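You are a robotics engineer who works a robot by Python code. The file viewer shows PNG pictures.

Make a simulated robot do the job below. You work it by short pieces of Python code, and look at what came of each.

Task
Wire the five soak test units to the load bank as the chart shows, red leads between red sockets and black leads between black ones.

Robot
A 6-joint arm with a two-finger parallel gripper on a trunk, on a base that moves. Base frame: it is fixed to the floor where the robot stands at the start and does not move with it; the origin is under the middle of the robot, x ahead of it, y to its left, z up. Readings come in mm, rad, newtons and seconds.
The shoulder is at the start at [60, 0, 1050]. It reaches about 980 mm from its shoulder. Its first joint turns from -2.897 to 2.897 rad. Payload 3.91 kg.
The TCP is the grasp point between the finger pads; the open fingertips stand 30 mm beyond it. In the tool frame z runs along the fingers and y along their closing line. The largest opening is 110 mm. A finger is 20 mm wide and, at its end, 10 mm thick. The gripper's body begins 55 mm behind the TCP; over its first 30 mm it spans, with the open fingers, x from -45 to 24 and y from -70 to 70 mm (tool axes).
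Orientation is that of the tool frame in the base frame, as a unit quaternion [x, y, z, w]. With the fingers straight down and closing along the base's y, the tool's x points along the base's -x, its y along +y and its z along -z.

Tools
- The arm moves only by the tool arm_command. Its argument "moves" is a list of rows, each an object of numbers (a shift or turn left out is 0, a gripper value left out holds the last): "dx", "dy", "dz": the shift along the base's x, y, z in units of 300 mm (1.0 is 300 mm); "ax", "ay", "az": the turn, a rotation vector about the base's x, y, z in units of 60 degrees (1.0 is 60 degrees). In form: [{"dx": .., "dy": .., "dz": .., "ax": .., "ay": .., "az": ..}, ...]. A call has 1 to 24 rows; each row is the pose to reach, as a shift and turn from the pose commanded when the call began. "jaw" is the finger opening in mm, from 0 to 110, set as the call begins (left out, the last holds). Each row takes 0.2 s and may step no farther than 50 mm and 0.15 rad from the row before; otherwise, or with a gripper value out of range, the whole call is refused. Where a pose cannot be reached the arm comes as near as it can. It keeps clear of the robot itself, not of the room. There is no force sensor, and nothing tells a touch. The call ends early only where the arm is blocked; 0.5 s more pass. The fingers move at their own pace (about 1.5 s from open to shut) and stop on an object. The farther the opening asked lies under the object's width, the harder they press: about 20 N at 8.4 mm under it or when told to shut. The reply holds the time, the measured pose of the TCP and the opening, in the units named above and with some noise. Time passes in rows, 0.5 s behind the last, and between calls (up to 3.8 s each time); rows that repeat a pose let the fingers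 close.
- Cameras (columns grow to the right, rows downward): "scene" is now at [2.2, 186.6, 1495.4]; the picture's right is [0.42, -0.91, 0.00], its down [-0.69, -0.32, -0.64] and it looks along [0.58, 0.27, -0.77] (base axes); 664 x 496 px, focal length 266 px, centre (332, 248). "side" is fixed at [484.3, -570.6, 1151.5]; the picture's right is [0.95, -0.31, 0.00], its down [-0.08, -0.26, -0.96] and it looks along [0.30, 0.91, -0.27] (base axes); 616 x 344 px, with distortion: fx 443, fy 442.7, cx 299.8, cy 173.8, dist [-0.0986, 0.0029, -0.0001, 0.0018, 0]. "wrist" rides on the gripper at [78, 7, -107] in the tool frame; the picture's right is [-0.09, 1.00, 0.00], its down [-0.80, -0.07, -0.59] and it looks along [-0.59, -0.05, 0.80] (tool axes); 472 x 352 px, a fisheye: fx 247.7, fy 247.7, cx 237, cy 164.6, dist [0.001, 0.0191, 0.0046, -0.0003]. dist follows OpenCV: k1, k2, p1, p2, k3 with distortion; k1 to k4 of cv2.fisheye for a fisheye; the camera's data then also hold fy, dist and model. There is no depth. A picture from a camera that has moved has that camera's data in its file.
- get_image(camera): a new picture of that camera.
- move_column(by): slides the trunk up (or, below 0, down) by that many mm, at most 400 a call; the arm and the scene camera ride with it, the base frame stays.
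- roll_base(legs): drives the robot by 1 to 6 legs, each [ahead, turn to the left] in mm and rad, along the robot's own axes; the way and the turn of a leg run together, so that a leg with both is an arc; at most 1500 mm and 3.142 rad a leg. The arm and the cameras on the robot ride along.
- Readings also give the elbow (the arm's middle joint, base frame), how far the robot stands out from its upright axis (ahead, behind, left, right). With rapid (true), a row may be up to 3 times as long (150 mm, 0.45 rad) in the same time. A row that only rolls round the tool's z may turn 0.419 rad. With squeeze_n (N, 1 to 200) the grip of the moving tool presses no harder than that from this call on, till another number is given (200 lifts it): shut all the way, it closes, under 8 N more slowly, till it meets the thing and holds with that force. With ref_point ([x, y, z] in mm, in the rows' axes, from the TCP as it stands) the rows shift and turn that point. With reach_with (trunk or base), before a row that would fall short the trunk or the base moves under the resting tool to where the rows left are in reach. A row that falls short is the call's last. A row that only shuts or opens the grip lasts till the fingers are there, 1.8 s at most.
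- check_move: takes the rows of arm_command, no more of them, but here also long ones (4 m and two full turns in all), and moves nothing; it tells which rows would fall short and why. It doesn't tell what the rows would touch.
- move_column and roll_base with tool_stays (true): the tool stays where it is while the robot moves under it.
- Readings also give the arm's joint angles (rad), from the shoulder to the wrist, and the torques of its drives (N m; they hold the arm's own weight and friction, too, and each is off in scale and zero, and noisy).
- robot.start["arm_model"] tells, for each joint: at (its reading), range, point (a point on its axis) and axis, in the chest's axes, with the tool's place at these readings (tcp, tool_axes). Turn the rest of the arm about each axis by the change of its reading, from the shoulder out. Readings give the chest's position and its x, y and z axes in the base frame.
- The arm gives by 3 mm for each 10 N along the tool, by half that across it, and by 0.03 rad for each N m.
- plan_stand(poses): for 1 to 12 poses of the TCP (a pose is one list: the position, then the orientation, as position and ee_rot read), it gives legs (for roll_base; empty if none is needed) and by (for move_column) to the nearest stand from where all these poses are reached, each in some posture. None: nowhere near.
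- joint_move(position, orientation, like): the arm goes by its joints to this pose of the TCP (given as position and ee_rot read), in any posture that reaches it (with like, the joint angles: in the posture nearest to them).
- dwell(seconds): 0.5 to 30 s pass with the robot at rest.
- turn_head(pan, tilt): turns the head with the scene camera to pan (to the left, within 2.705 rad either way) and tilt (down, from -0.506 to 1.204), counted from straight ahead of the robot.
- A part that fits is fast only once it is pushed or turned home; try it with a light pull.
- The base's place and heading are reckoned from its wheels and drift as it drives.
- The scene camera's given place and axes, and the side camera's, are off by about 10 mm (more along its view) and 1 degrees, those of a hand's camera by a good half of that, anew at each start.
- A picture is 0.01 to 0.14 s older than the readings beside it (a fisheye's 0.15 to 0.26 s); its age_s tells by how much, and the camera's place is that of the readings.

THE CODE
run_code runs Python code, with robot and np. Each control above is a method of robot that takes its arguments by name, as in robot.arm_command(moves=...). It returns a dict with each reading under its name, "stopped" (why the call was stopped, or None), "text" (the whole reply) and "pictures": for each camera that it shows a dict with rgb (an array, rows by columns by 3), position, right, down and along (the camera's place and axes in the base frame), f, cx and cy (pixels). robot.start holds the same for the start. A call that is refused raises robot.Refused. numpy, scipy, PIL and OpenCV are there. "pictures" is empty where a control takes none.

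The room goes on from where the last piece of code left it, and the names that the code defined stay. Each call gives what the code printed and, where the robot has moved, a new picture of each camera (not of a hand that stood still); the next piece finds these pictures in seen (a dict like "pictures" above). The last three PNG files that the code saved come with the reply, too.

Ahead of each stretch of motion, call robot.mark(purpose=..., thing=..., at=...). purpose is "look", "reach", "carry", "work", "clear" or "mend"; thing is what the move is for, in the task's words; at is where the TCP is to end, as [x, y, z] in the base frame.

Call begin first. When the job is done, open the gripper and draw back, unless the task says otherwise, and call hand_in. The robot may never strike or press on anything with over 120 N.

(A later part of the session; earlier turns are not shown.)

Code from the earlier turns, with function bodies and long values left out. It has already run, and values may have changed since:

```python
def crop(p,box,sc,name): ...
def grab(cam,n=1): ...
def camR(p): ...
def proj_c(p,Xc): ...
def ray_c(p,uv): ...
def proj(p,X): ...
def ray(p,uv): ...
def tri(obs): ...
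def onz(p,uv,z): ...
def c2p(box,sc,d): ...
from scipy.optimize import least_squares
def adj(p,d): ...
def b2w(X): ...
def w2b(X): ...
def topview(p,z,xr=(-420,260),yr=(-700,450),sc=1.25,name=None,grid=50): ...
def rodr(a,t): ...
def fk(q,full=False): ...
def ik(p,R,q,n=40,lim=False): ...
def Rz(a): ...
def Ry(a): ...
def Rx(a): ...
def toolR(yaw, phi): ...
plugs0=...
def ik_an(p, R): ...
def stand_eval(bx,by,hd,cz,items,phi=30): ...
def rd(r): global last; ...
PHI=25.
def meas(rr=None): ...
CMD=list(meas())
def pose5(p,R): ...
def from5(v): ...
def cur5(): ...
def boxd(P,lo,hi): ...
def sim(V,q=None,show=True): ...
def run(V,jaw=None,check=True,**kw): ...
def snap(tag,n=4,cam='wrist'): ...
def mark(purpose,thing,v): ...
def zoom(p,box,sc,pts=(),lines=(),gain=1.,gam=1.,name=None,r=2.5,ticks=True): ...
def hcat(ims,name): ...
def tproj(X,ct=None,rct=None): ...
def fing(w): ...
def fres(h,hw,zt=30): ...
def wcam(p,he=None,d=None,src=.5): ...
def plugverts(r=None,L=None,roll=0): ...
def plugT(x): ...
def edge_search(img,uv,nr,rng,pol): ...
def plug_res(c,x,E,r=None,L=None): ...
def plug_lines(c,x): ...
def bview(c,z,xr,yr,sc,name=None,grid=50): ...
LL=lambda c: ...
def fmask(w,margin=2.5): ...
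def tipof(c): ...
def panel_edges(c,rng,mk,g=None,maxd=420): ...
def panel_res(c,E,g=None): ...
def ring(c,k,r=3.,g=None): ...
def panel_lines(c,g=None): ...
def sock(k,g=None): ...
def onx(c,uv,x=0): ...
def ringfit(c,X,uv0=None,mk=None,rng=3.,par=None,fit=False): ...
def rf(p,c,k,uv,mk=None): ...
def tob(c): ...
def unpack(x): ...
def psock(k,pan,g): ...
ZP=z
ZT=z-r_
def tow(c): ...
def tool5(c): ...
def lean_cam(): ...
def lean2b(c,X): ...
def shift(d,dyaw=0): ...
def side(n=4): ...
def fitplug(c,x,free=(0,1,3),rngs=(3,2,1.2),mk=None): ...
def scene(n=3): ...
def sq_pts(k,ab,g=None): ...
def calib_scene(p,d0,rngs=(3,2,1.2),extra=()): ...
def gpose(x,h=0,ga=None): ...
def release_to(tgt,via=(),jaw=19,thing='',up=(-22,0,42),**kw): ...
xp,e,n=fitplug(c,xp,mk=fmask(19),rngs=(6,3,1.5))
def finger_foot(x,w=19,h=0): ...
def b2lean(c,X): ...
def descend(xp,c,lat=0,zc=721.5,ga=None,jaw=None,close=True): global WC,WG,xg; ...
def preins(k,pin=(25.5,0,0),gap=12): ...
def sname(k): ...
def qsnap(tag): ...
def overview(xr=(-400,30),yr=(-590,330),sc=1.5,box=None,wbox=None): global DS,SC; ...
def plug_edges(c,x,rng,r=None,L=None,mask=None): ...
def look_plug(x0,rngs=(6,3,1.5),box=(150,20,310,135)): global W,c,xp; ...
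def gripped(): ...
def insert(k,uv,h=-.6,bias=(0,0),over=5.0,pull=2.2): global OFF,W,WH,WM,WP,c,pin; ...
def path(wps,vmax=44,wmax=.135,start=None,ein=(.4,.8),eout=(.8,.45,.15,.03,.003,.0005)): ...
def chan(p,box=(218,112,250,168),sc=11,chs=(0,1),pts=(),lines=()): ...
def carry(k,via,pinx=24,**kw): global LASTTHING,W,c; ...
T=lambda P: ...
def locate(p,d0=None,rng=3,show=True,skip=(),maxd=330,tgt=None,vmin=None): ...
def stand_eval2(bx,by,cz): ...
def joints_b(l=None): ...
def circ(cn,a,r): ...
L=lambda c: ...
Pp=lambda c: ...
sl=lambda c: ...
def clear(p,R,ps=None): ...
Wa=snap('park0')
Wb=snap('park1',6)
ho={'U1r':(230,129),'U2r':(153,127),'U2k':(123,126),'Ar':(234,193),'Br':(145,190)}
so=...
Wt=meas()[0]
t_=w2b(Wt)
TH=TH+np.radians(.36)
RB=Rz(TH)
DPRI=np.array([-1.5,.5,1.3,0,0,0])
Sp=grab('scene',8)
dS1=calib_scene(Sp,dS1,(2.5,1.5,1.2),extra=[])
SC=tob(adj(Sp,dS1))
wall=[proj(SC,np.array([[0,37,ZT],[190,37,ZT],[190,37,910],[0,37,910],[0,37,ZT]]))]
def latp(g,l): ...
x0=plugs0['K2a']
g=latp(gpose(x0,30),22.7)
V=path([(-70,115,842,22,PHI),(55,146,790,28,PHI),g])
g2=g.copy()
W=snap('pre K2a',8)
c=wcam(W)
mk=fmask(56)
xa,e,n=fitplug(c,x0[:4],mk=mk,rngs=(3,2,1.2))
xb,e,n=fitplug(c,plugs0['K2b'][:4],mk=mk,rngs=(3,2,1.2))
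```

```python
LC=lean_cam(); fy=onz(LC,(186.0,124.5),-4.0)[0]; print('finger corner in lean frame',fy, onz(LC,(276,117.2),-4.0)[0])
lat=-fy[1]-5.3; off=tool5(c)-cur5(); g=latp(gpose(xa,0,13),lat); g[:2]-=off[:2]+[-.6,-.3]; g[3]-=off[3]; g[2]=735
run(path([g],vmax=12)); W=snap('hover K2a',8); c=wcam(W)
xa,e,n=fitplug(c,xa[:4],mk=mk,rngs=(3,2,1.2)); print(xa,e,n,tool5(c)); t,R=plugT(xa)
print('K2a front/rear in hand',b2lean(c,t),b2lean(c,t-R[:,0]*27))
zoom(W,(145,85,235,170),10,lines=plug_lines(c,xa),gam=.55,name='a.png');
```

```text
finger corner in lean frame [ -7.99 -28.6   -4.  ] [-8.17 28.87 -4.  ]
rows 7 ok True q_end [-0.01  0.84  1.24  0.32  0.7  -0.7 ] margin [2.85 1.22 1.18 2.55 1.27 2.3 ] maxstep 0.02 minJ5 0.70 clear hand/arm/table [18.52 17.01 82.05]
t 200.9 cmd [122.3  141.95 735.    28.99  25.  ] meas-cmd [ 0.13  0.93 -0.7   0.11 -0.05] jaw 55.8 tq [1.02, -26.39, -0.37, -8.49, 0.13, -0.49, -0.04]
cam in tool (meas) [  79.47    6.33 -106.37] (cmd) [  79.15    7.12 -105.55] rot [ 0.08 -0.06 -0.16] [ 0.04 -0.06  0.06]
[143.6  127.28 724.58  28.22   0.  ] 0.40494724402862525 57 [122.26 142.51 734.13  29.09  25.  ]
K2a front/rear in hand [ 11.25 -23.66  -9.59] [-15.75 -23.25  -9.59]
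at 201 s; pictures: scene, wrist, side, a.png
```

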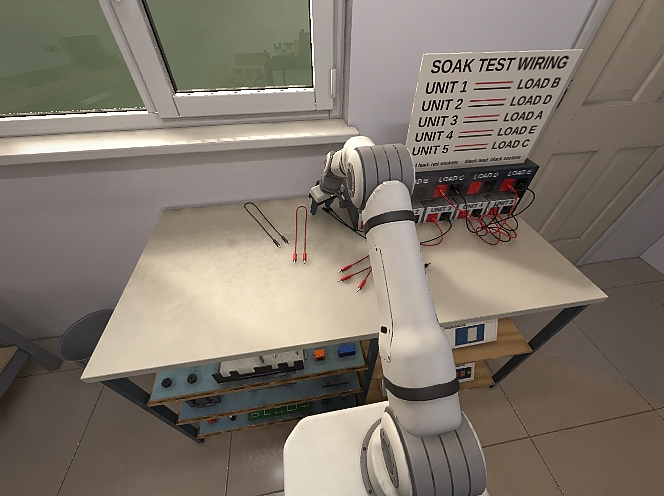

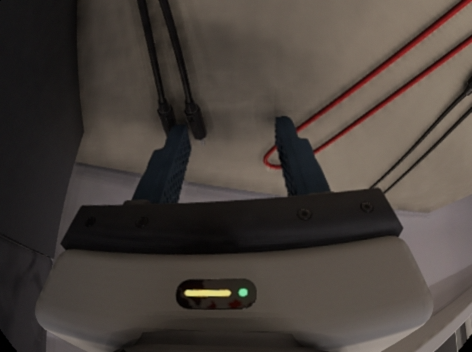

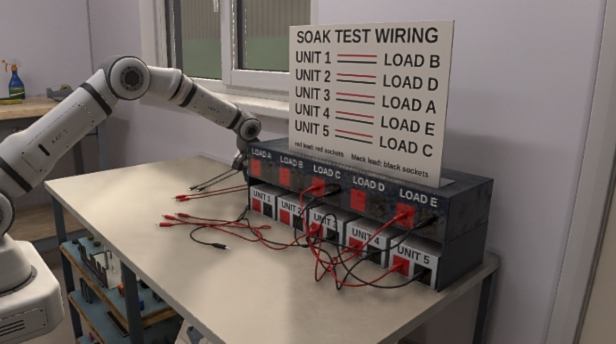

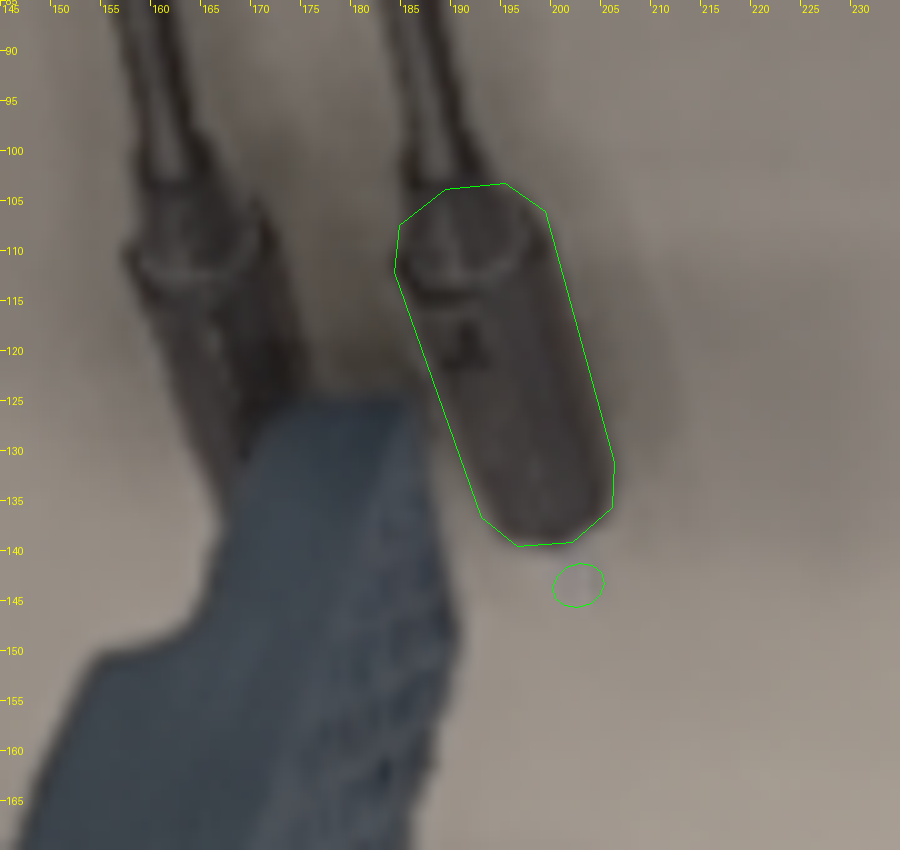

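```python
v=cur5(); a=np.radians(v[3]); fw=np.array([np.cos(a),np.sin(a),0,0,0])
v1=v-fw*.5; v1[2]=729.8; v2=latp(v-fw*1.,2.0); v2[2]=726.5; v3=latp(v-fw*1.,3.5); v3[2]=722.3
t0=np.array(last['joint torques'])
run(path([v1,v2,v3],vmax=5)); WG=snap('down K2a',6); cg=wcam(WG); print(tool5(cg),np.array(last['joint torques'])-t0)
xg,e,n=fitplug(cg,xa[:4]+[-1.3,2.6,0,0],mk=mk,rngs=(3,2,1.2)); print(xg,e,n,b2lean(cg,xg[:3]))
zoom(WG,(145,85,235,170),8,lines=plug_lines(cg,xg),gam=.55,name='a.png');
```

```text
rows 9 ok True q_end [-0.01  0.85  1.26  0.33  0.67 -0.71] margin [2.85 1.21 1.21 2.54 1.31 2.29] maxstep 0.01 minJ5 0.67 clear hand/arm/table [18.28 15.85 69.35]
t 202.8 cmd [119.73 144.53 722.3   28.99  25.  ] meas-cmd [-0.52 -1.22  2.65  0.04  0.16] jaw 55.7 tq [0.25, -21.07, -1.04, -5.07, -0.15, 0.15, -0.14]
cam in tool (meas) [  78.88    7.58 -104.78] (cmd) [  79.09    6.69 -107.4 ] rot [ 0.22 -0.   -0.12] [ 0.38 -0.05 -0.09]
[119.4  143.74 724.34  29.01  25.28] [-0.77  5.32 -0.67  3.42 -0.28  0.64 -0.1 ]
[139.82 130.41 724.58  29.79   0.  ] 0.39338450443759837 46 [ 11.4  -21.56   0.2 ]
at 203 s; pictures: scene, wrist, side, a.png
```

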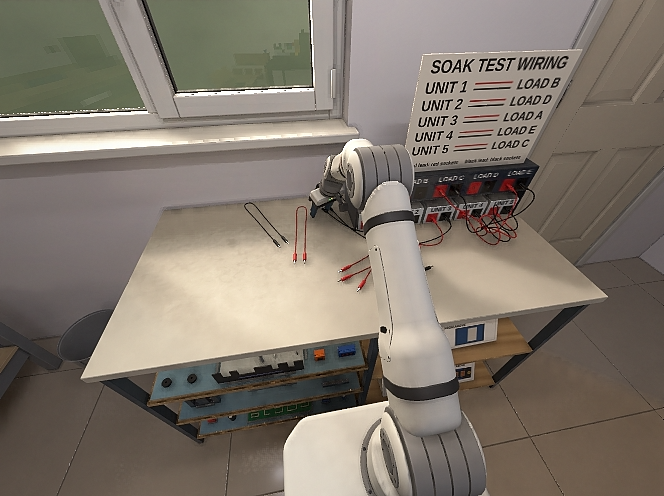

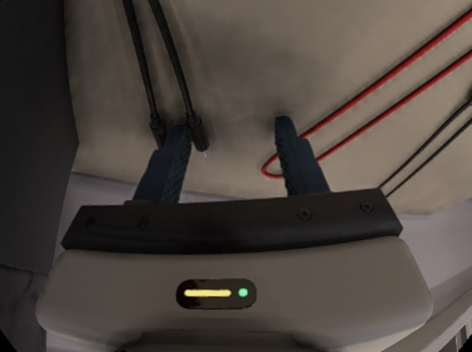

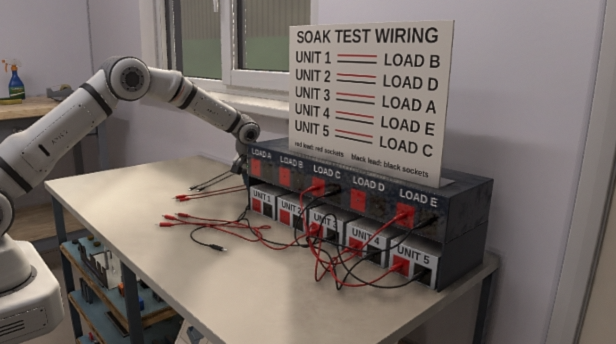

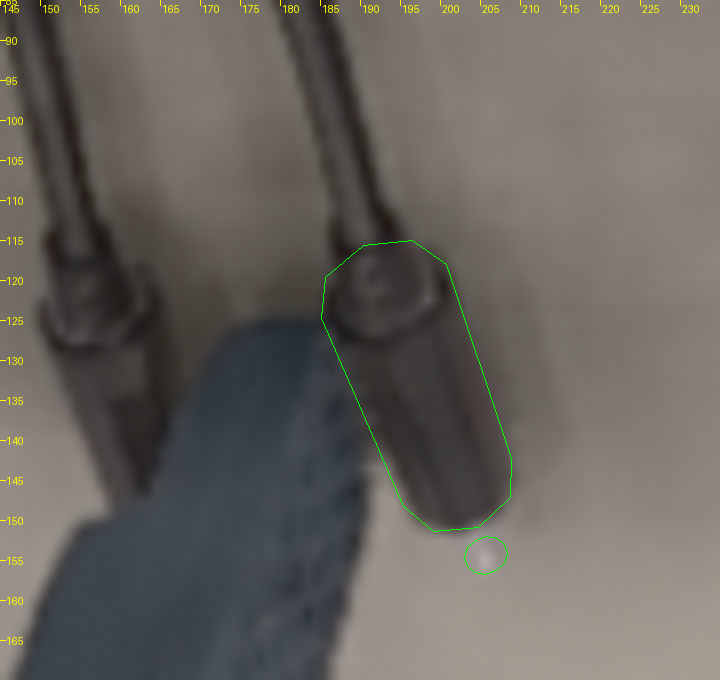

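```python
run([shift([0,0,.5])],jaw=0,check=False)
if last['gripper_width']>11: run([cur5()]*3,check=False)
WC=snap('closed',6)
zoom(WC,(190,90,280,175),8,gam=.55,name='a.png');
```

```text
t 203.9 cmd [119.73 144.53 722.8   28.99  25.  ] meas-cmd [-1.01 -1.12  1.54 -0.11  0.15] jaw 10.1 tq [-0.27, -21.74, -1.16, -6.69, 0.03, -0.38, -0.03]
cam in tool (meas) [  79.76    6.78 -106.72] (cmd) [  80.75    6.5  -108.5 ] rot [ 0.12 -0.   -0.13] [ 0.27  0.07 -0.2 ]
at 204 s; pictures: scene, wrist, side, a.png
```

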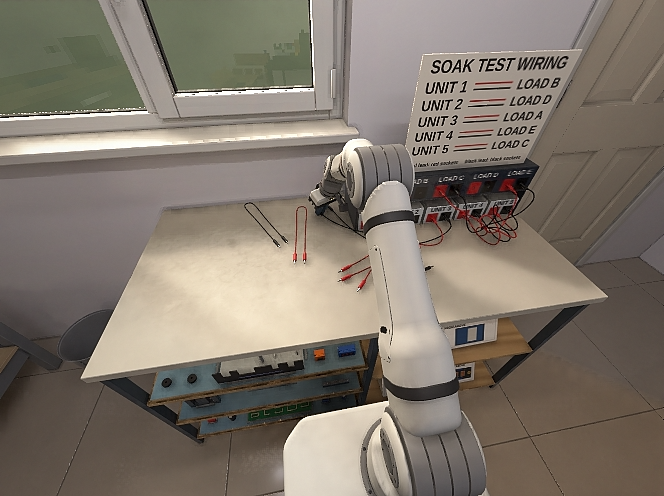

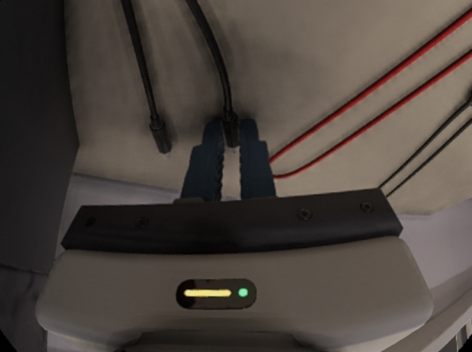

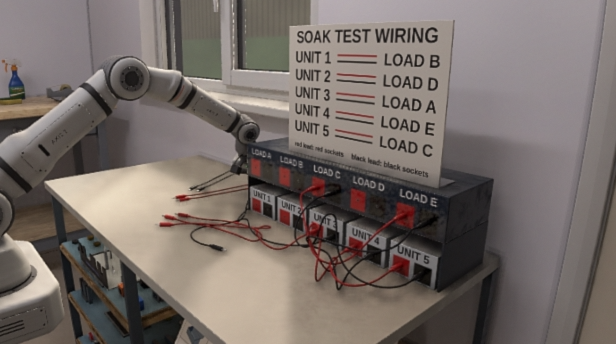

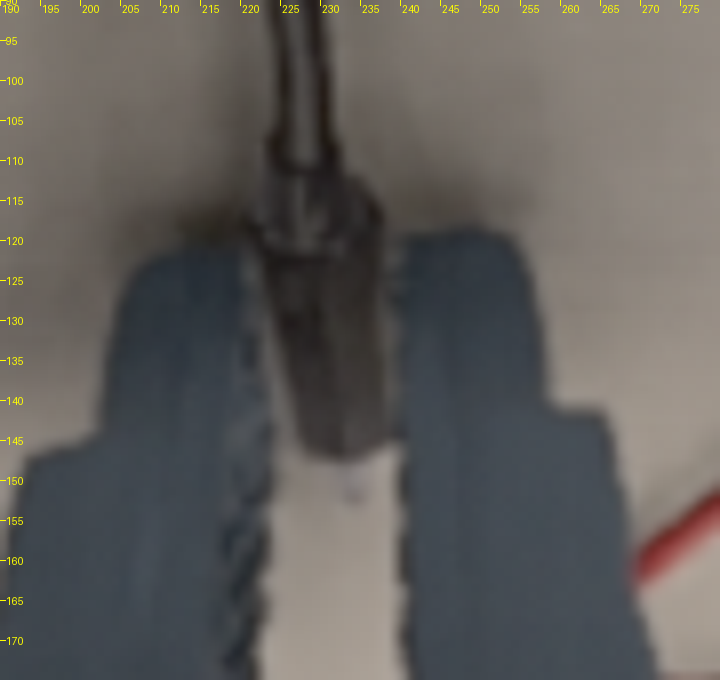

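```python
via=[(100,158,785,27,PHI),(-15,135,872,18,PHI),(-115,-10,895,8,PHI),(-100,-140,825,2,PHI),(-50,-168,768,0,PHI)]
ok,Q,cl=sim(path(via+[preins('U2k',(22,0,0))]))
if ok and cl[0]>15 and cl[1]>12:
    carry('U2k',via,pinx=22); overview(xr=(-330,240),yr=(-300,430),sc=1.6)
```

```text
rows 21 ok True q_end [ 0.48  0.59  1.69  0.41  0.51 -0.79] margin [2.36 1.22 0.62 2.46 1.28 2.2 ] maxstep 0.12 minJ5 0.51 clear hand/arm/table [22.74 24.85 85.86]
rows 21 ok True q_end [ 0.48  0.59  1.69  0.41  0.51 -0.79] margin [2.36 1.22 0.62 2.46 1.28 2.2 ] maxstep 0.12 minJ5 0.51 clear hand/arm/table [22.74 24.85 85.86]
t 208.2 cmd [ -31.8  -169.31  743.3     0.     25.  ] meas-cmd [-1.28 -0.7  -0.7  -0.25 -0.04] jaw 10.1 tq [0.73, -21.9, -0.67, -7.3, 0.08, -0.47, -0.04]
cam in tool (meas) [  78.53    6.17 -105.71] (cmd) [  79.86    6.1  -105.66] rot [-0.08 -0.13 -0.09] [-0.11  0.12 -0.16]
d [0.56 0.73 1.12 0.07 0.14 0.07] tip [ -32.49 -169.46  743.24   -0.14   24.78] {'U1r': [0.2, -0.1], 'U1k': [-0.1, 0.0], 'U2r': [0.1, -0.0]} edges 335 0.20
at 208 s; pictures: scene, wrist, side, a.png, b.png
```

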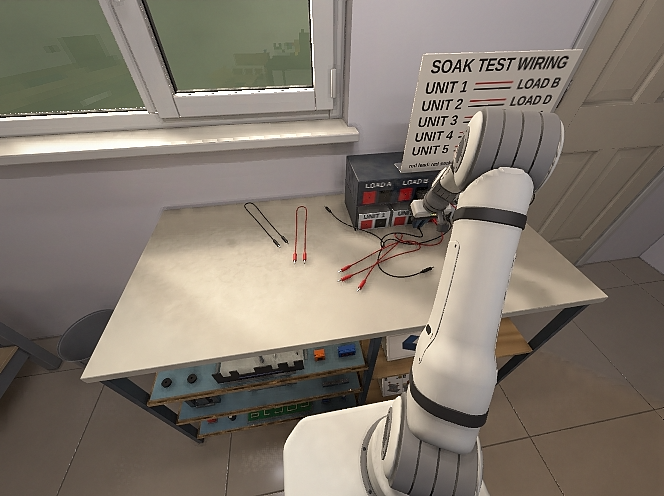

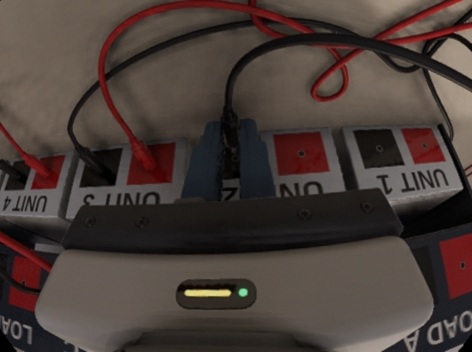

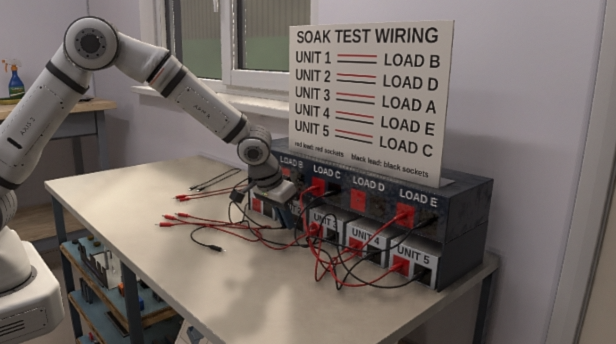

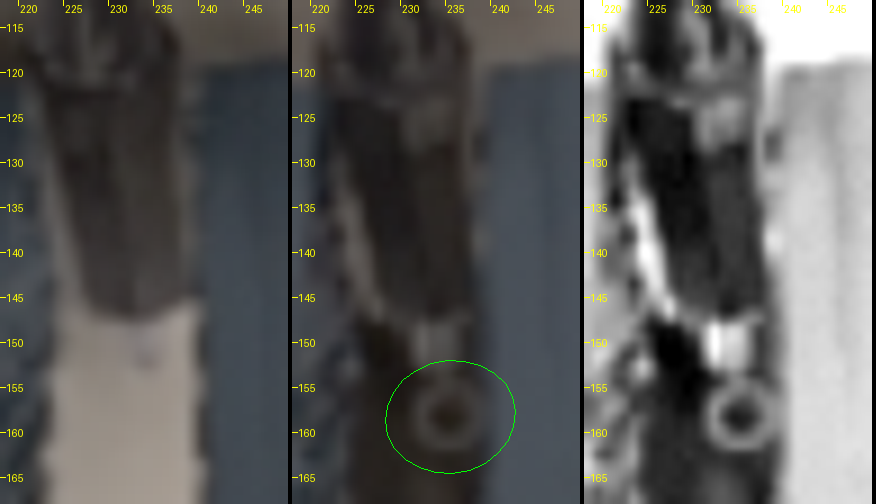

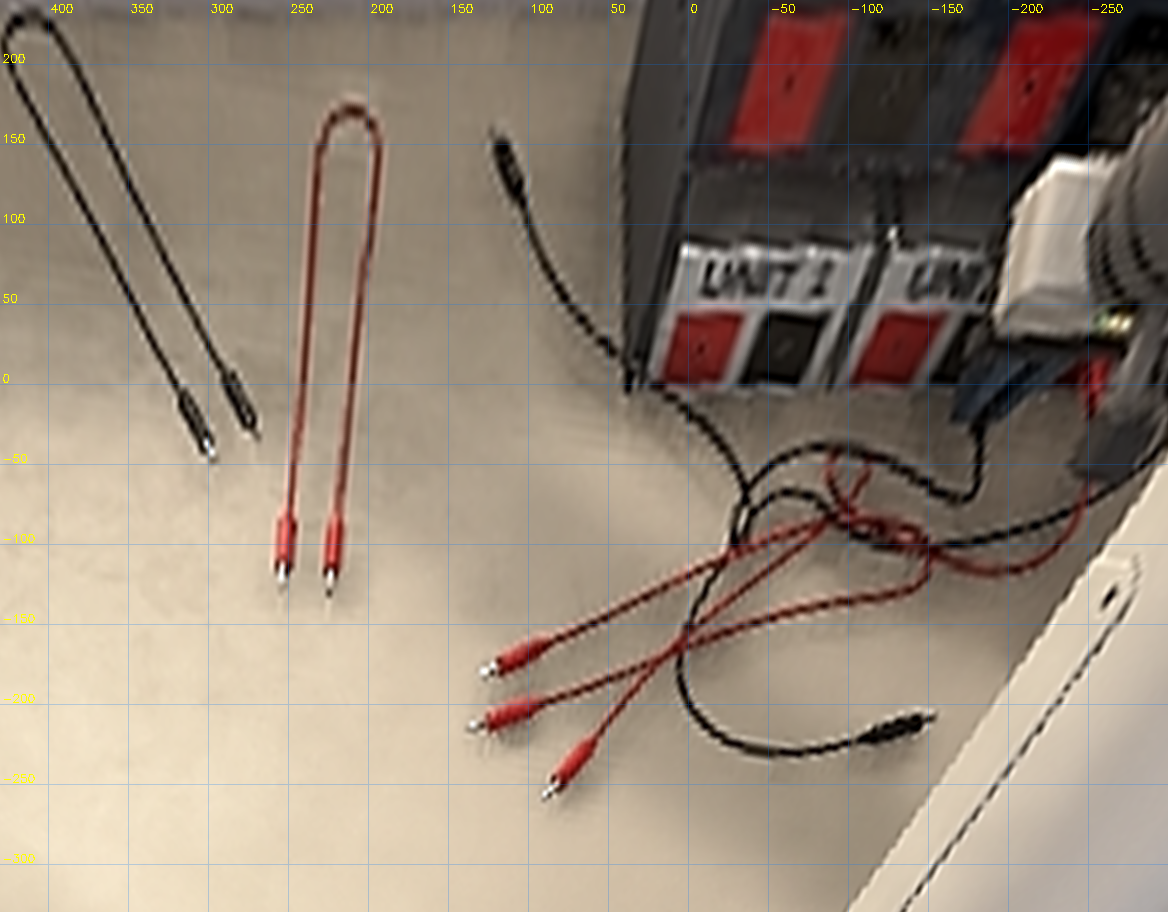

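```python
DPRI=np.array([0,.6,1.2,0,0,0])
print(insert('U2k',(234.3,150.5),-.4,over=5.5))
```

```text
d [0.55 0.7  1.13 0.07 0.14 0.08] tip [ -32.49 -169.49  743.25   -0.13   24.78] {'U1r': [0.2, -0.1], 'U1k': [-0.1, 0.0], 'U2r': [0.2, -0.0], 'U2k': [-0.1, 0.1]} edges 335 0.21
pin [22.25 -0.14 -0.4 ] to go [10.24  0.07  0.53] OFF [-0.69 -0.18 -0.05]
rows 6 ok True q_end [ 0.47  0.61  1.64  0.39  0.52 -0.76] margin [2.38 1.45 0.88 2.46 1.48 2.21] maxstep 0.02 minJ5 0.51 clear hand/arm/table [ 7.94 35.56 90.78]
t 209.5 cmd [ -17.06 -169.24  743.73    0.13   25.  ] meas-cmd [-1.6   0.28 -0.35 -0.13 -0.14] jaw 10.1 tq [-0.22, -21.37, -0.86, -8.52, 0.24, -1.2, -0.03]
half: pin-hole [3.41 0.25 0.79] dtq5 -0.73
rows 6 ok True q_end [ 0.46  0.64  1.6   0.37  0.54 -0.73] margin [2.4  1.42 0.93 2.48 1.47 2.25] maxstep 0.02 minJ5 0.53 clear hand/arm/table [ 0.   23.66 90.58]
t 210.8 cmd [  -5.16 -169.24  743.53    0.13   25.  ] meas-cmd [-7.59 -1.78  0.83 -0.13 -0.71] jaw 10.1 tq [-4.13, -21.55, -0.74, -12.44, 1.31, -2.76, -0.06]
home: pin-hole [9.9  0.28 0.68] dtq5 -2.29
rows 5 ok True q_end [ 0.46  0.63  1.61  0.37  0.54 -0.75] margin [2.4  1.42 0.95 2.49 1.46 2.26] maxstep 0.02 minJ5 0.54 clear hand/arm/table [ 0.   26.17 90.86]
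t 211.9 cmd [ -13.85 -169.24  744.48    0.13   25.  ] meas-cmd [ 1.11 -1.99 -0.4  -0.13  0.32] jaw 10.1 tq [2.35, -21.16, -0.56, -6.56, -0.26, -0.12, -0.06]
pull: pin-hole [9.91 0.26 0.7 ] dtq5 0.35
True
at 212 s; pictures: scene, wrist, side, a.png
```

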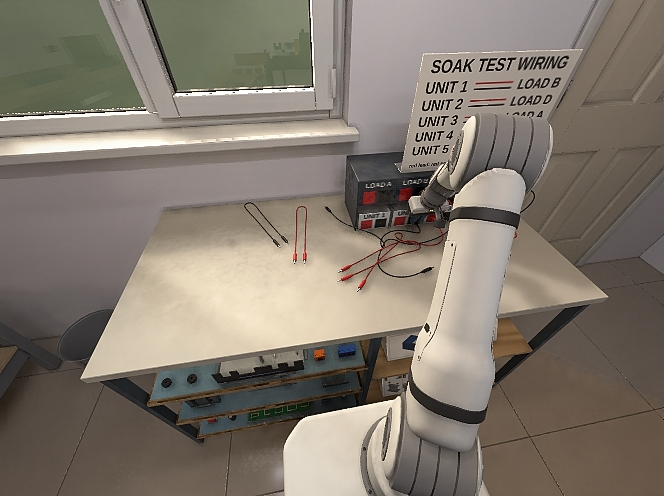

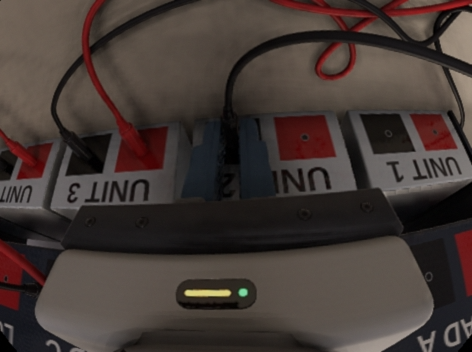

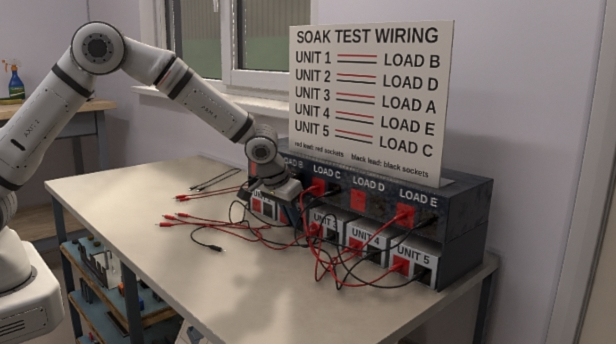

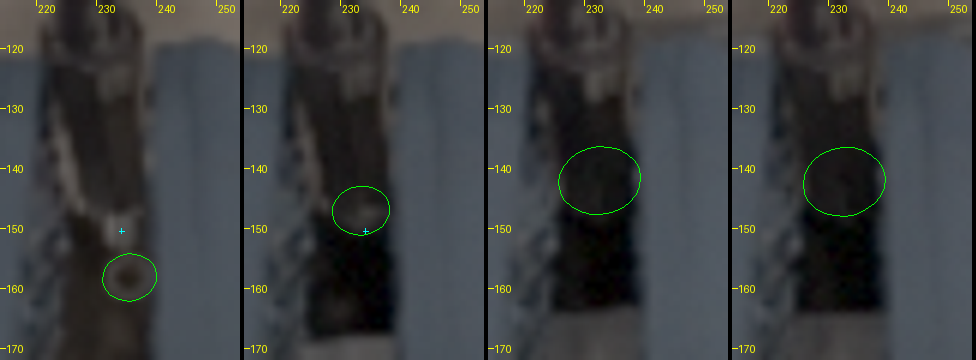

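```python
SC=scene(6); x0,e,n=fitplug(SC,[150,118,ZP,23]); print(x0,e,n)
def gpose2(x,h,yaw,lat,ga):
    a=np.radians(x[3]); g=np.array([x[0]-16*np.cos(a),x[1]-16*np.sin(a),ZP+h,yaw,PHI]); b=np.radians(yaw); g[:2]+=(16-ga)*np.array([np.cos(b),np.sin(b)]); return latp(g,lat)
g=gpose2(x0,32,12,10,14); via=[(-95,-40,850,4,PHI),(-50,110,835,10,PHI),(70,128,790,12,PHI)]
ok,Q,cl=sim(path([cur5()+[-22,0,42,0,0]]+via+[g,gpose2(x0,0,12,10,14)])[3:])
if ok and cl[0]>12 and cl[1]>10:
    release_to(g,via=via,jaw=40,thing="free plug of unit 2's black lead"); look_plug(x0)
```

```text
[146.5  116.8  724.58  20.95   0.  ] 0.15815308847536055 14
rows 17 ok True q_end [-0.02  0.85  1.25  0.14  0.62 -0.28] margin [2.4  1.21 0.61 2.47 1.34 2.24] maxstep 0.28 minJ5 0.53 clear hand/arm/table [14.08 19.14 71.64]
t 212.7 cmd [ -13.85 -169.24  744.48    0.13   25.  ] meas-cmd [-1.07 -0.19 -1.19 -0.1  -0.11] jaw 40.1 tq [0.74, -21.78, -0.31, -7.88, 0.02, -0.47, -0.01]
rows 19 ok True q_end [-0.02  0.81  1.22  0.13  0.68 -0.27] margin [2.38 1.24 0.61 2.49 1.33 2.25] maxstep 0.14 minJ5 0.53 clear hand/arm/table [ 12.02  22.5  103.64]
t 216.6 cmd [131.44 121.28 756.58  12.    25.  ] meas-cmd [ 0.66  0.9  -2.38  0.14 -0.04] jaw 40.1 tq [0.51, -25.59, -0.35, -8.57, 0.01, -0.72, 0.01]
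cam in tool (meas) [  77.56    5.25 -107.77] (cmd) [  77.71    5.27 -105.34] rot [ 0.03 -0.03 -0.04] [-0.03 -0.27 -0.2 ]
plug [145.03 114.43 724.58  21.45   0.  ] rms 0.40 64 tip [132.46 121.4  755.01  12.14  24.98] pitch-free [144.78 114.36 724.58  20.78  -2.01]
at 217 s; pictures: scene, wrist, side, a.png
```

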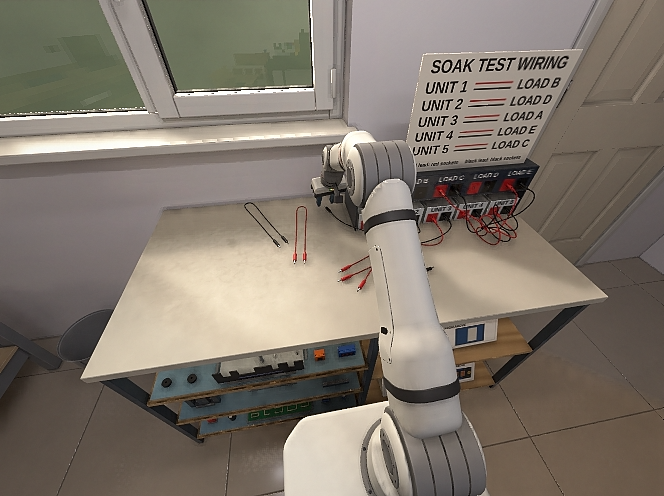

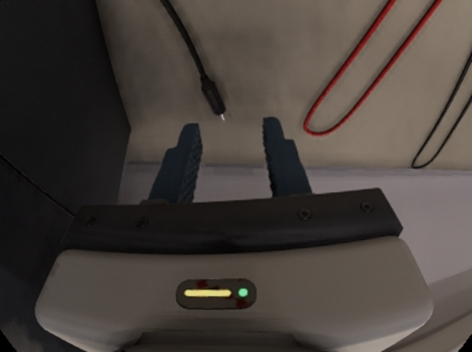

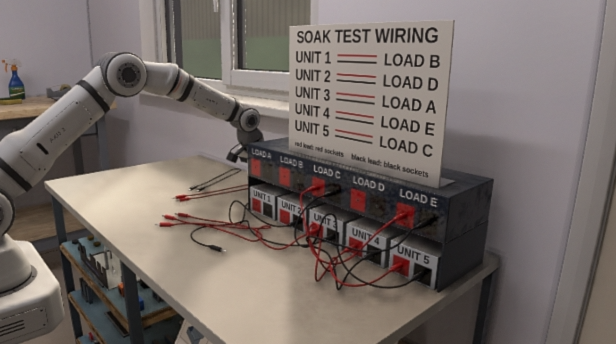

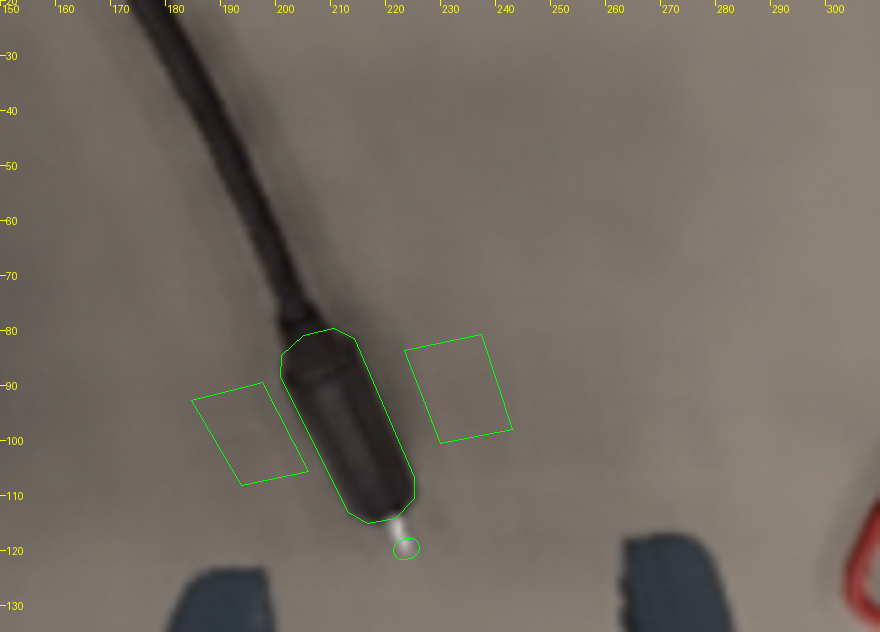

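```python
off=tool5(c)-cur5(); g=gpose2(xp,0,12,11,15); g[:2]-=off[:2]+[-1.2,-.8]; g[2]=722.3; m=g+[0,0,15,0,0]
run(path([m,g],vmax=20)); WG=snap('down K2b'); cg=wcam(WG)
xg,e,n=fitplug(cg,xp[:4],mk=fmask(40,1.5),rngs=(4,2,1.2)); l=b2lean(cg,xg[:3]); print(tool5(cg),xg,e,l)
if 11<l[0]<19 and -14<l[1]<0:
    run([cur5()],jaw=0,check=False); WC=snap('closed',6)
    hcat([zoom(WG,(190,100,260,170),7,lines=plug_lines(cg,xg),gam=.55),zoom(WC,(200,100,270,170),7,gam=.55)],'a.png')
```

```text
rows 7 ok True q_end [-0.02  0.85  1.26  0.14  0.61 -0.28] margin [2.85 1.21 1.19 2.72 1.33 2.72] maxstep 0.03 minJ5 0.61 clear hand/arm/table [13.03 18.1  69.35]
t 218.1 cmd [129.01 120.23 722.3   12.    25.  ] meas-cmd [0.23 0.5  1.84 0.1  0.14] jaw 39.7 tq [0.75, -21.24, -0.5, -5.88, -0.09, -0.27, 0.07]
cam in tool (meas) [  79.73    6.75 -105.11] (cmd) [  78.98    6.84 -106.46] rot [-0.    0.08 -0.04] [ 0.12 -0.05 -0.07]
[129.02 120.45 723.24  12.05  25.13] [142.28 114.51 724.58  22.59   0.  ] 0.7714915730043317 [11.72 -8.58  1.33]
t 219.1 cmd [129.01 120.23 722.3   12.    25.  ] meas-cmd [-0.99 -0.43  1.29  0.19  0.34] jaw 9.8 tq [-0.39, -20.44, -0.8, -6.06, 0.12, -0.24, -0.08]
cam in tool (meas) [  78.5     5.73 -107.66] (cmd) [  79.75    5.11 -108.81] rot [ 0.09  0.05 -0.06] [ 0.43 -0.13  0.02]
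at 219 s; pictures: scene, wrist, side, a.png
```

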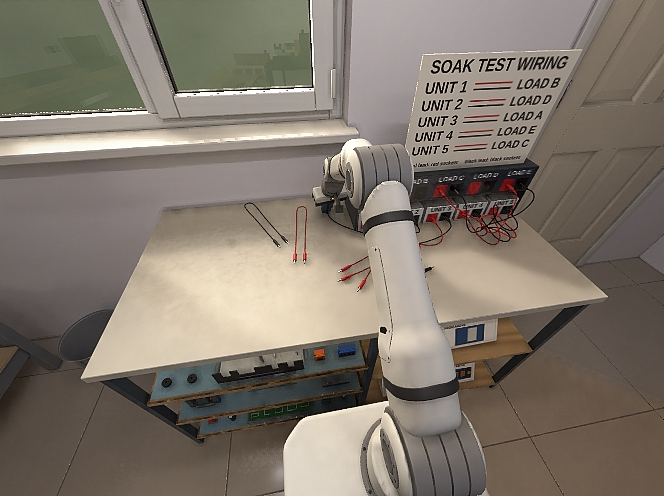

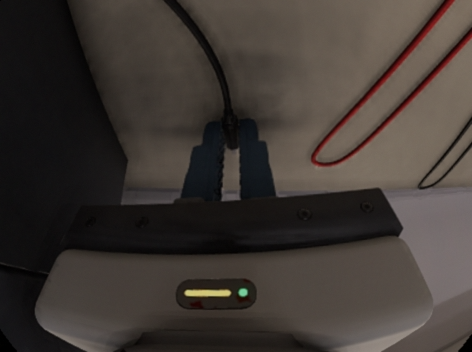

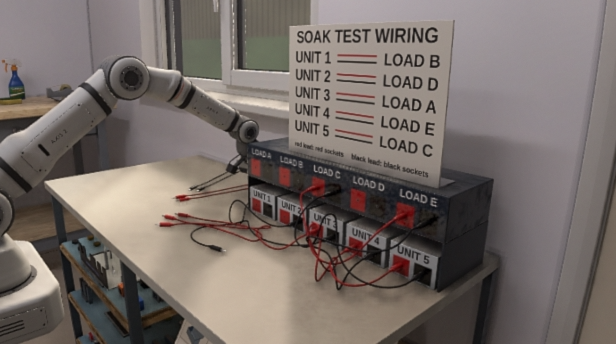

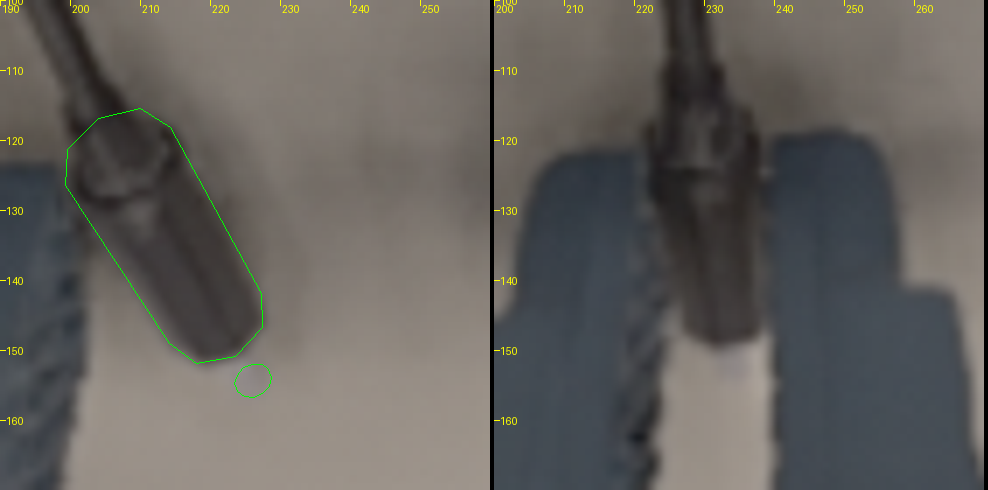

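```python
V=path([(108,138,790,11,PHI),(-15,125,875,8,PHI),(-125,-20,905,4,PHI),(-135,-180,900,0,PHI),(-120,-320,888,0,PHI)],vmax=42,eout=(.7,.3,.1))
ok,Q,cl=sim(V)
if ok and cl[0]>12 and cl[1]>12:
    mark('carry',"black lead to load D's black socket",np.r_[sock('Dk')-[15,0,0],0,PHI]); run(V)
    DS=side(4); zoom(DS,(150,150,450,310),4.5,name='a.png');
```

```text
rows 20 ok True q_end [ 0.78  0.48  1.45  0.38  0.93 -0.96] margin [2.08 1.22 0.62 2.48 1.08 2.04] maxstep 0.11 minJ5 0.60 clear hand/arm/table [18.52 23.68 84.92]
rows 20 ok True q_end [ 0.78  0.48  1.45  0.38  0.93 -0.96] margin [2.08 1.22 0.62 2.48 1.08 2.04] maxstep 0.11 minJ5 0.60 clear hand/arm/table [18.52 23.68 84.92]
t 223.6 cmd [-120. -320.  888.    0.   25.] meas-cmd [ 0.11 -0.56 -0.47  0.02  0.1 ] jaw 9.8 tq [0.24, -20.87, -0.82, -8.52, 0.32, -0.55, -0.07]
at 224 s; pictures: scene, wrist, side, a.png
```

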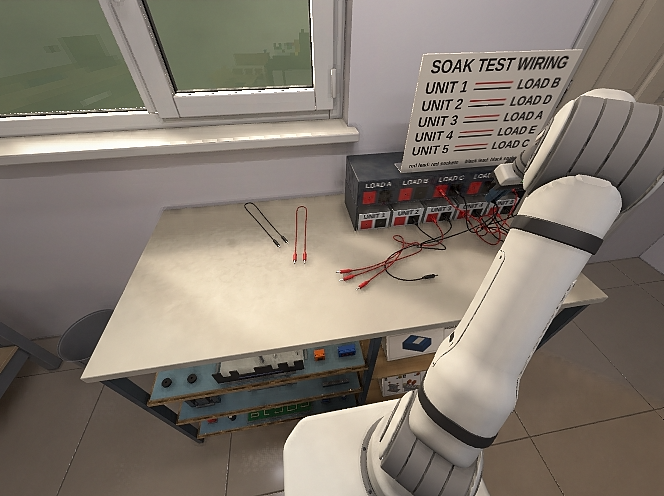

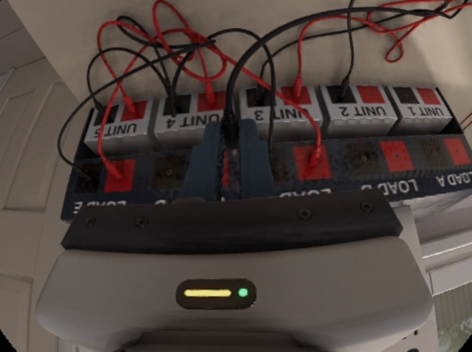

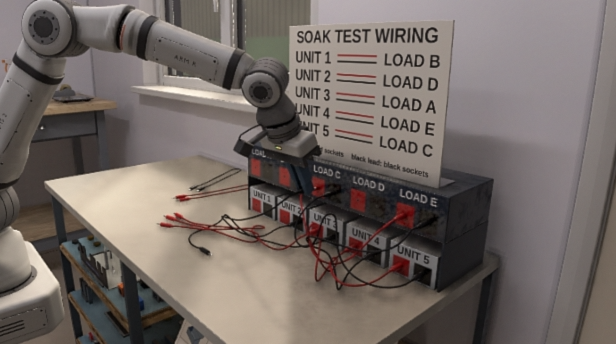

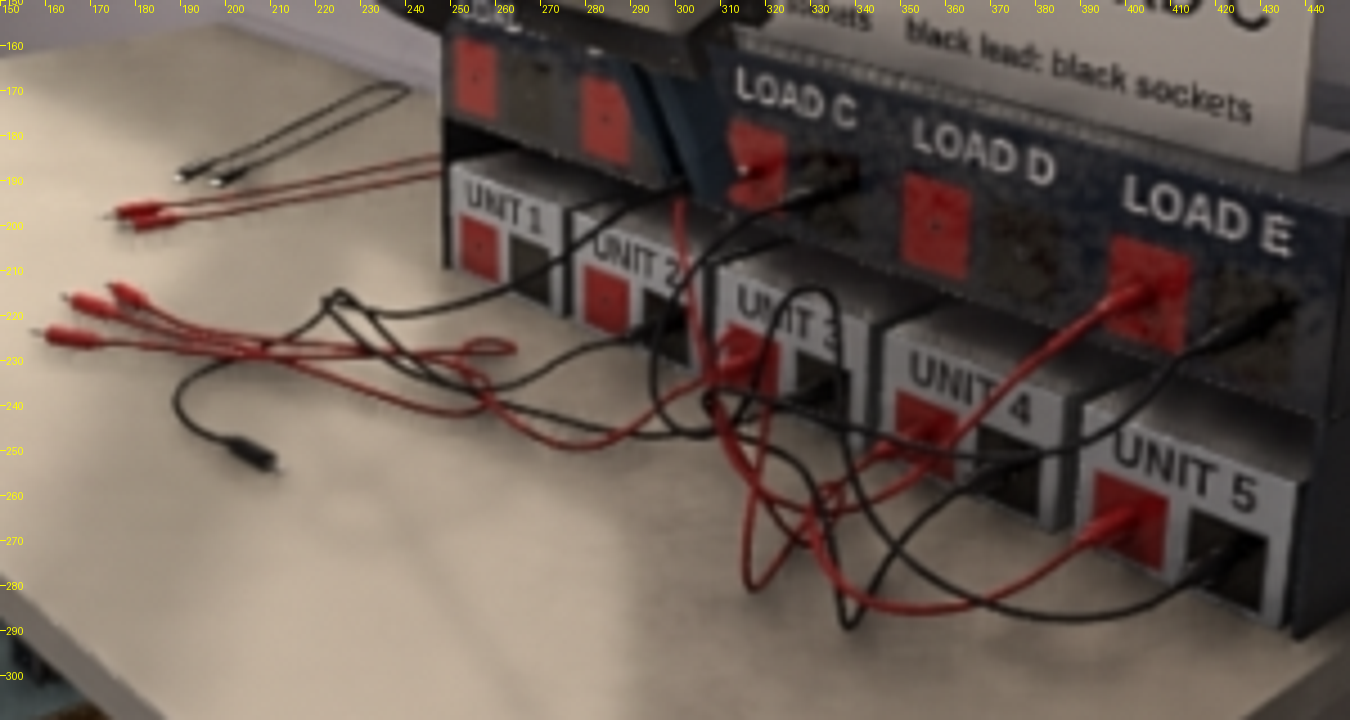

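```python
carry('Dk',[(-75,-392,866,0,PHI)],pinx=24,vmax=30); overview(xr=(-350,30),yr=(-330,330),sc=1.8,box=(150,165,450,310))
```

```text
rows 10 ok True q_end [ 0.79  0.86  0.88  0.34  1.11 -0.89] margin [2.05 1.2  0.85 2.48 0.9  2.03] maxstep 0.13 minJ5 0.93 clear hand/arm/table [ 26.53  80.1  198.38]
t 225.9 cmd [ -35.6  -407.59  851.33    0.     25.  ] meas-cmd [-0.94 -0.47 -0.79  0.02  0.1 ] jaw 9.8 tq [0.53, -26.66, -0.88, -8.6, 0.32, -0.64, -0.05]
cam in tool (meas) [  78.85    6.4  -105.07] (cmd) [  80.28    5.75 -104.61] rot [ 0.04 -0.09 -0.15] [ 0.14 -0.15 -0.23]
d [ 0.36 -2.05  1.55  0.12  0.05  0.17] tip [ -36.01 -410.18  851.4     0.18   25.08] {'Dr': [0.1, -0.2]} edges 316 0.22
at 226 s; pictures: scene, wrist, side, a.png, b.png, c.png
```

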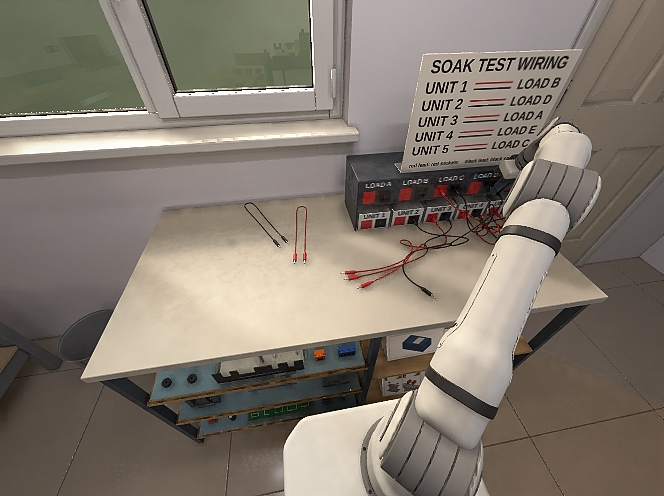

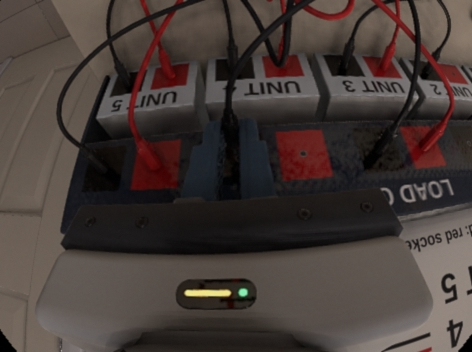

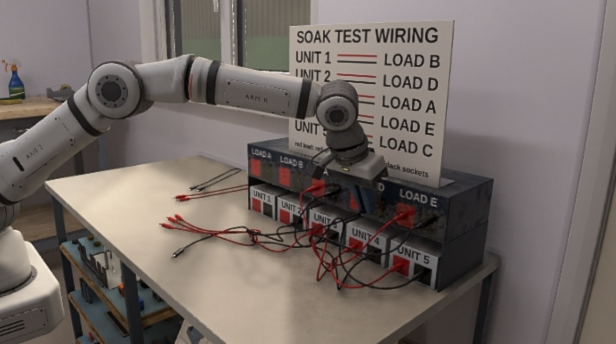

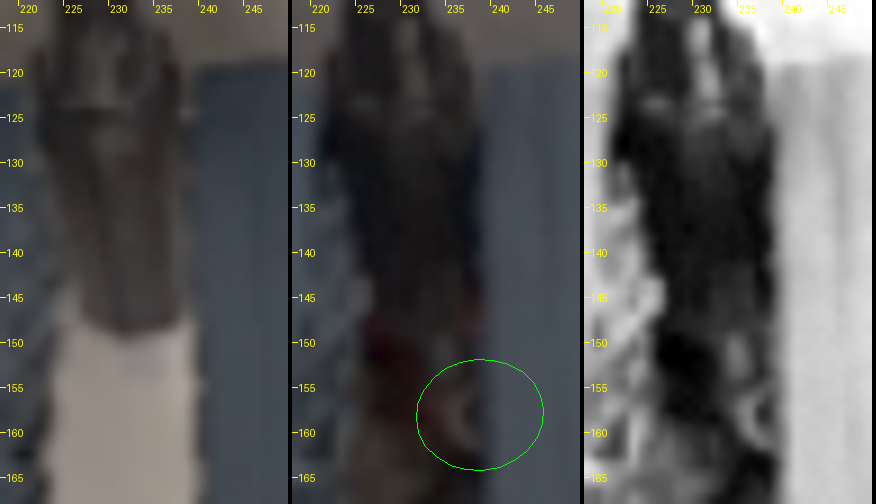

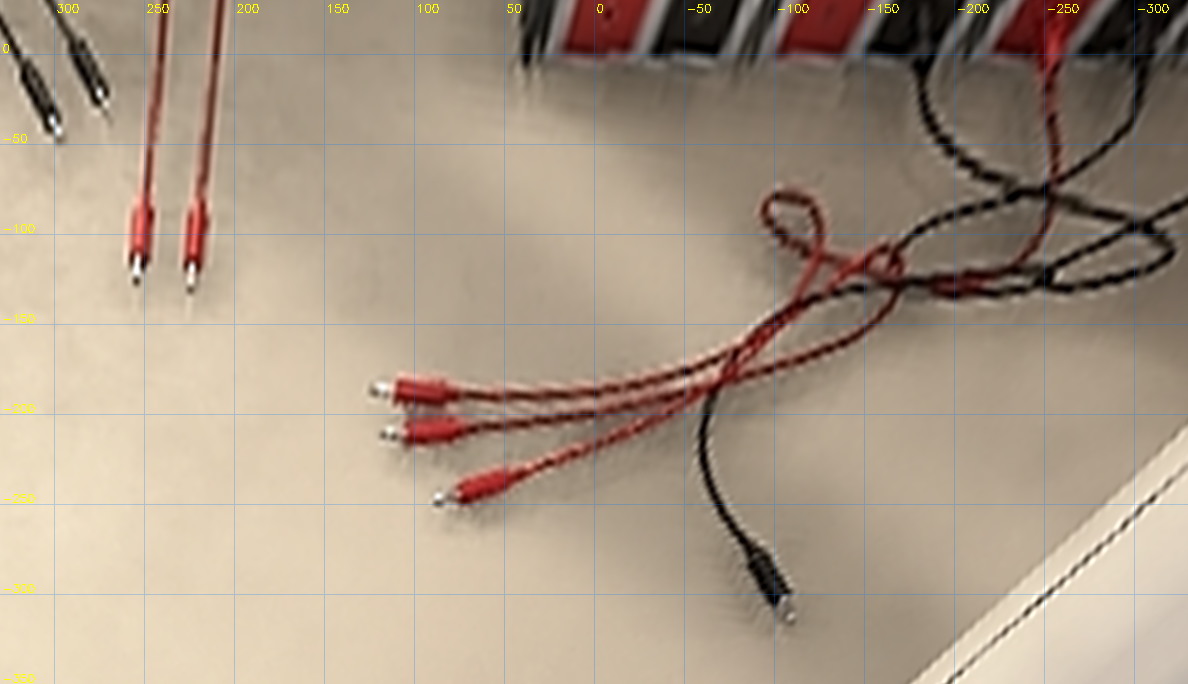

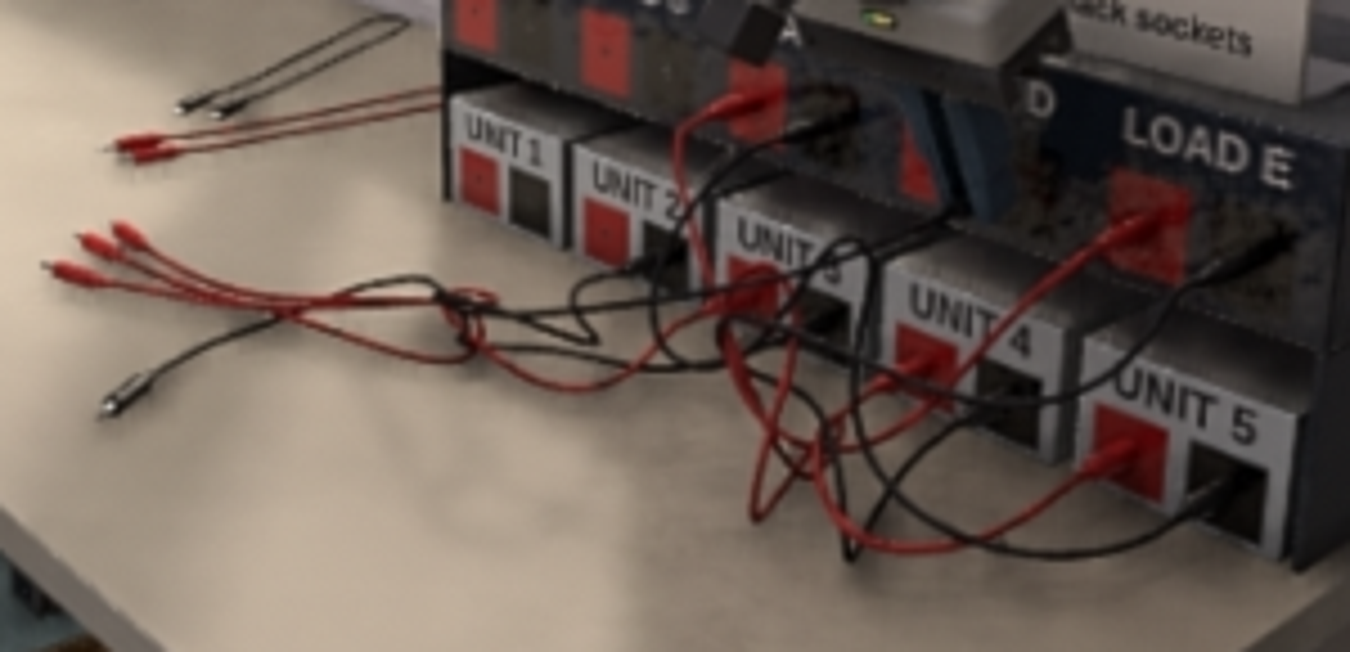

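```python
DPRI=np.array([0,-1.5,1.3,0,0,0])
print(insert('Dk',(234.5,151.8),-.4,over=5.5,pull=2.4))
SC=scene(6); zoom(SC,(330,215,480,305),8,name='b.png');
```

```text
d [ 0.36 -2.06  1.54  0.13  0.05  0.17] tip [ -36.01 -410.19  851.4     0.19   25.08] {'Dr': [0.2, -0.2]} edges 316 0.23
pin [24.06 -0.15 -0.4 ] to go [11.66  2.49 -1.26] OFF [-0.41 -2.6   0.07]
rows 7 ok True q_end [ 0.77  0.9   0.81  0.33  1.13 -0.86] margin [2.07 1.16 0.77 2.52 0.88 2.11] maxstep 0.03 minJ5 1.11 clear hand/arm/table [ 10.29  63.94 197.03]
t 227.5 cmd [ -19.44 -405.11  849.97   -0.19   25.  ] meas-cmd [-1.87  0.03 -0.26  0.34  0.01] jaw 9.8 tq [-0.99, -26.38, -0.48, -8.7, 0.85, -1.19, -0.03]
half: pin-hole [2.95 0.04 1.08] dtq5 -0.55
rows 6 ok True q_end [ 0.76  0.94  0.73  0.32  1.16 -0.83] margin [2.09 1.12 0.7  2.53 0.84 2.14] maxstep 0.03 minJ5 1.13 clear hand/arm/table [  0.    52.04 196.83]
t 228.8 cmd [  -7.54 -405.11  849.77   -0.19   25.  ] meas-cmd [-7.23 -1.21  1.36  0.22 -0.79] jaw 9.8 tq [-5.63, -26.57, -0.98, -11.89, 2.42, -3.46, -0.08]
home: pin-hole [9.33 0.07 1.  ] dtq5 -2.82
rows 5 ok True q_end [ 0.77  0.91  0.79  0.32  1.14 -0.85] margin [2.1  1.13 0.7  2.54 0.83 2.15] maxstep 0.03 minJ5 1.14 clear hand/arm/table [  1.13  54.78 197.24]
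t 229.9 cmd [ -17.   -405.11  851.21   -0.19   25.  ] meas-cmd [ 1.58 -0.98 -1.81  0.27  0.4 ] jaw 9.8 tq [2.56, -26.68, -0.92, -8.36, -0.28, -0.02, 0.0]
pull: pin-hole [9.27 0.11 1.05] dtq5 0.62
True
at 230 s; pictures: scene, wrist, side, a.png, b.png
```

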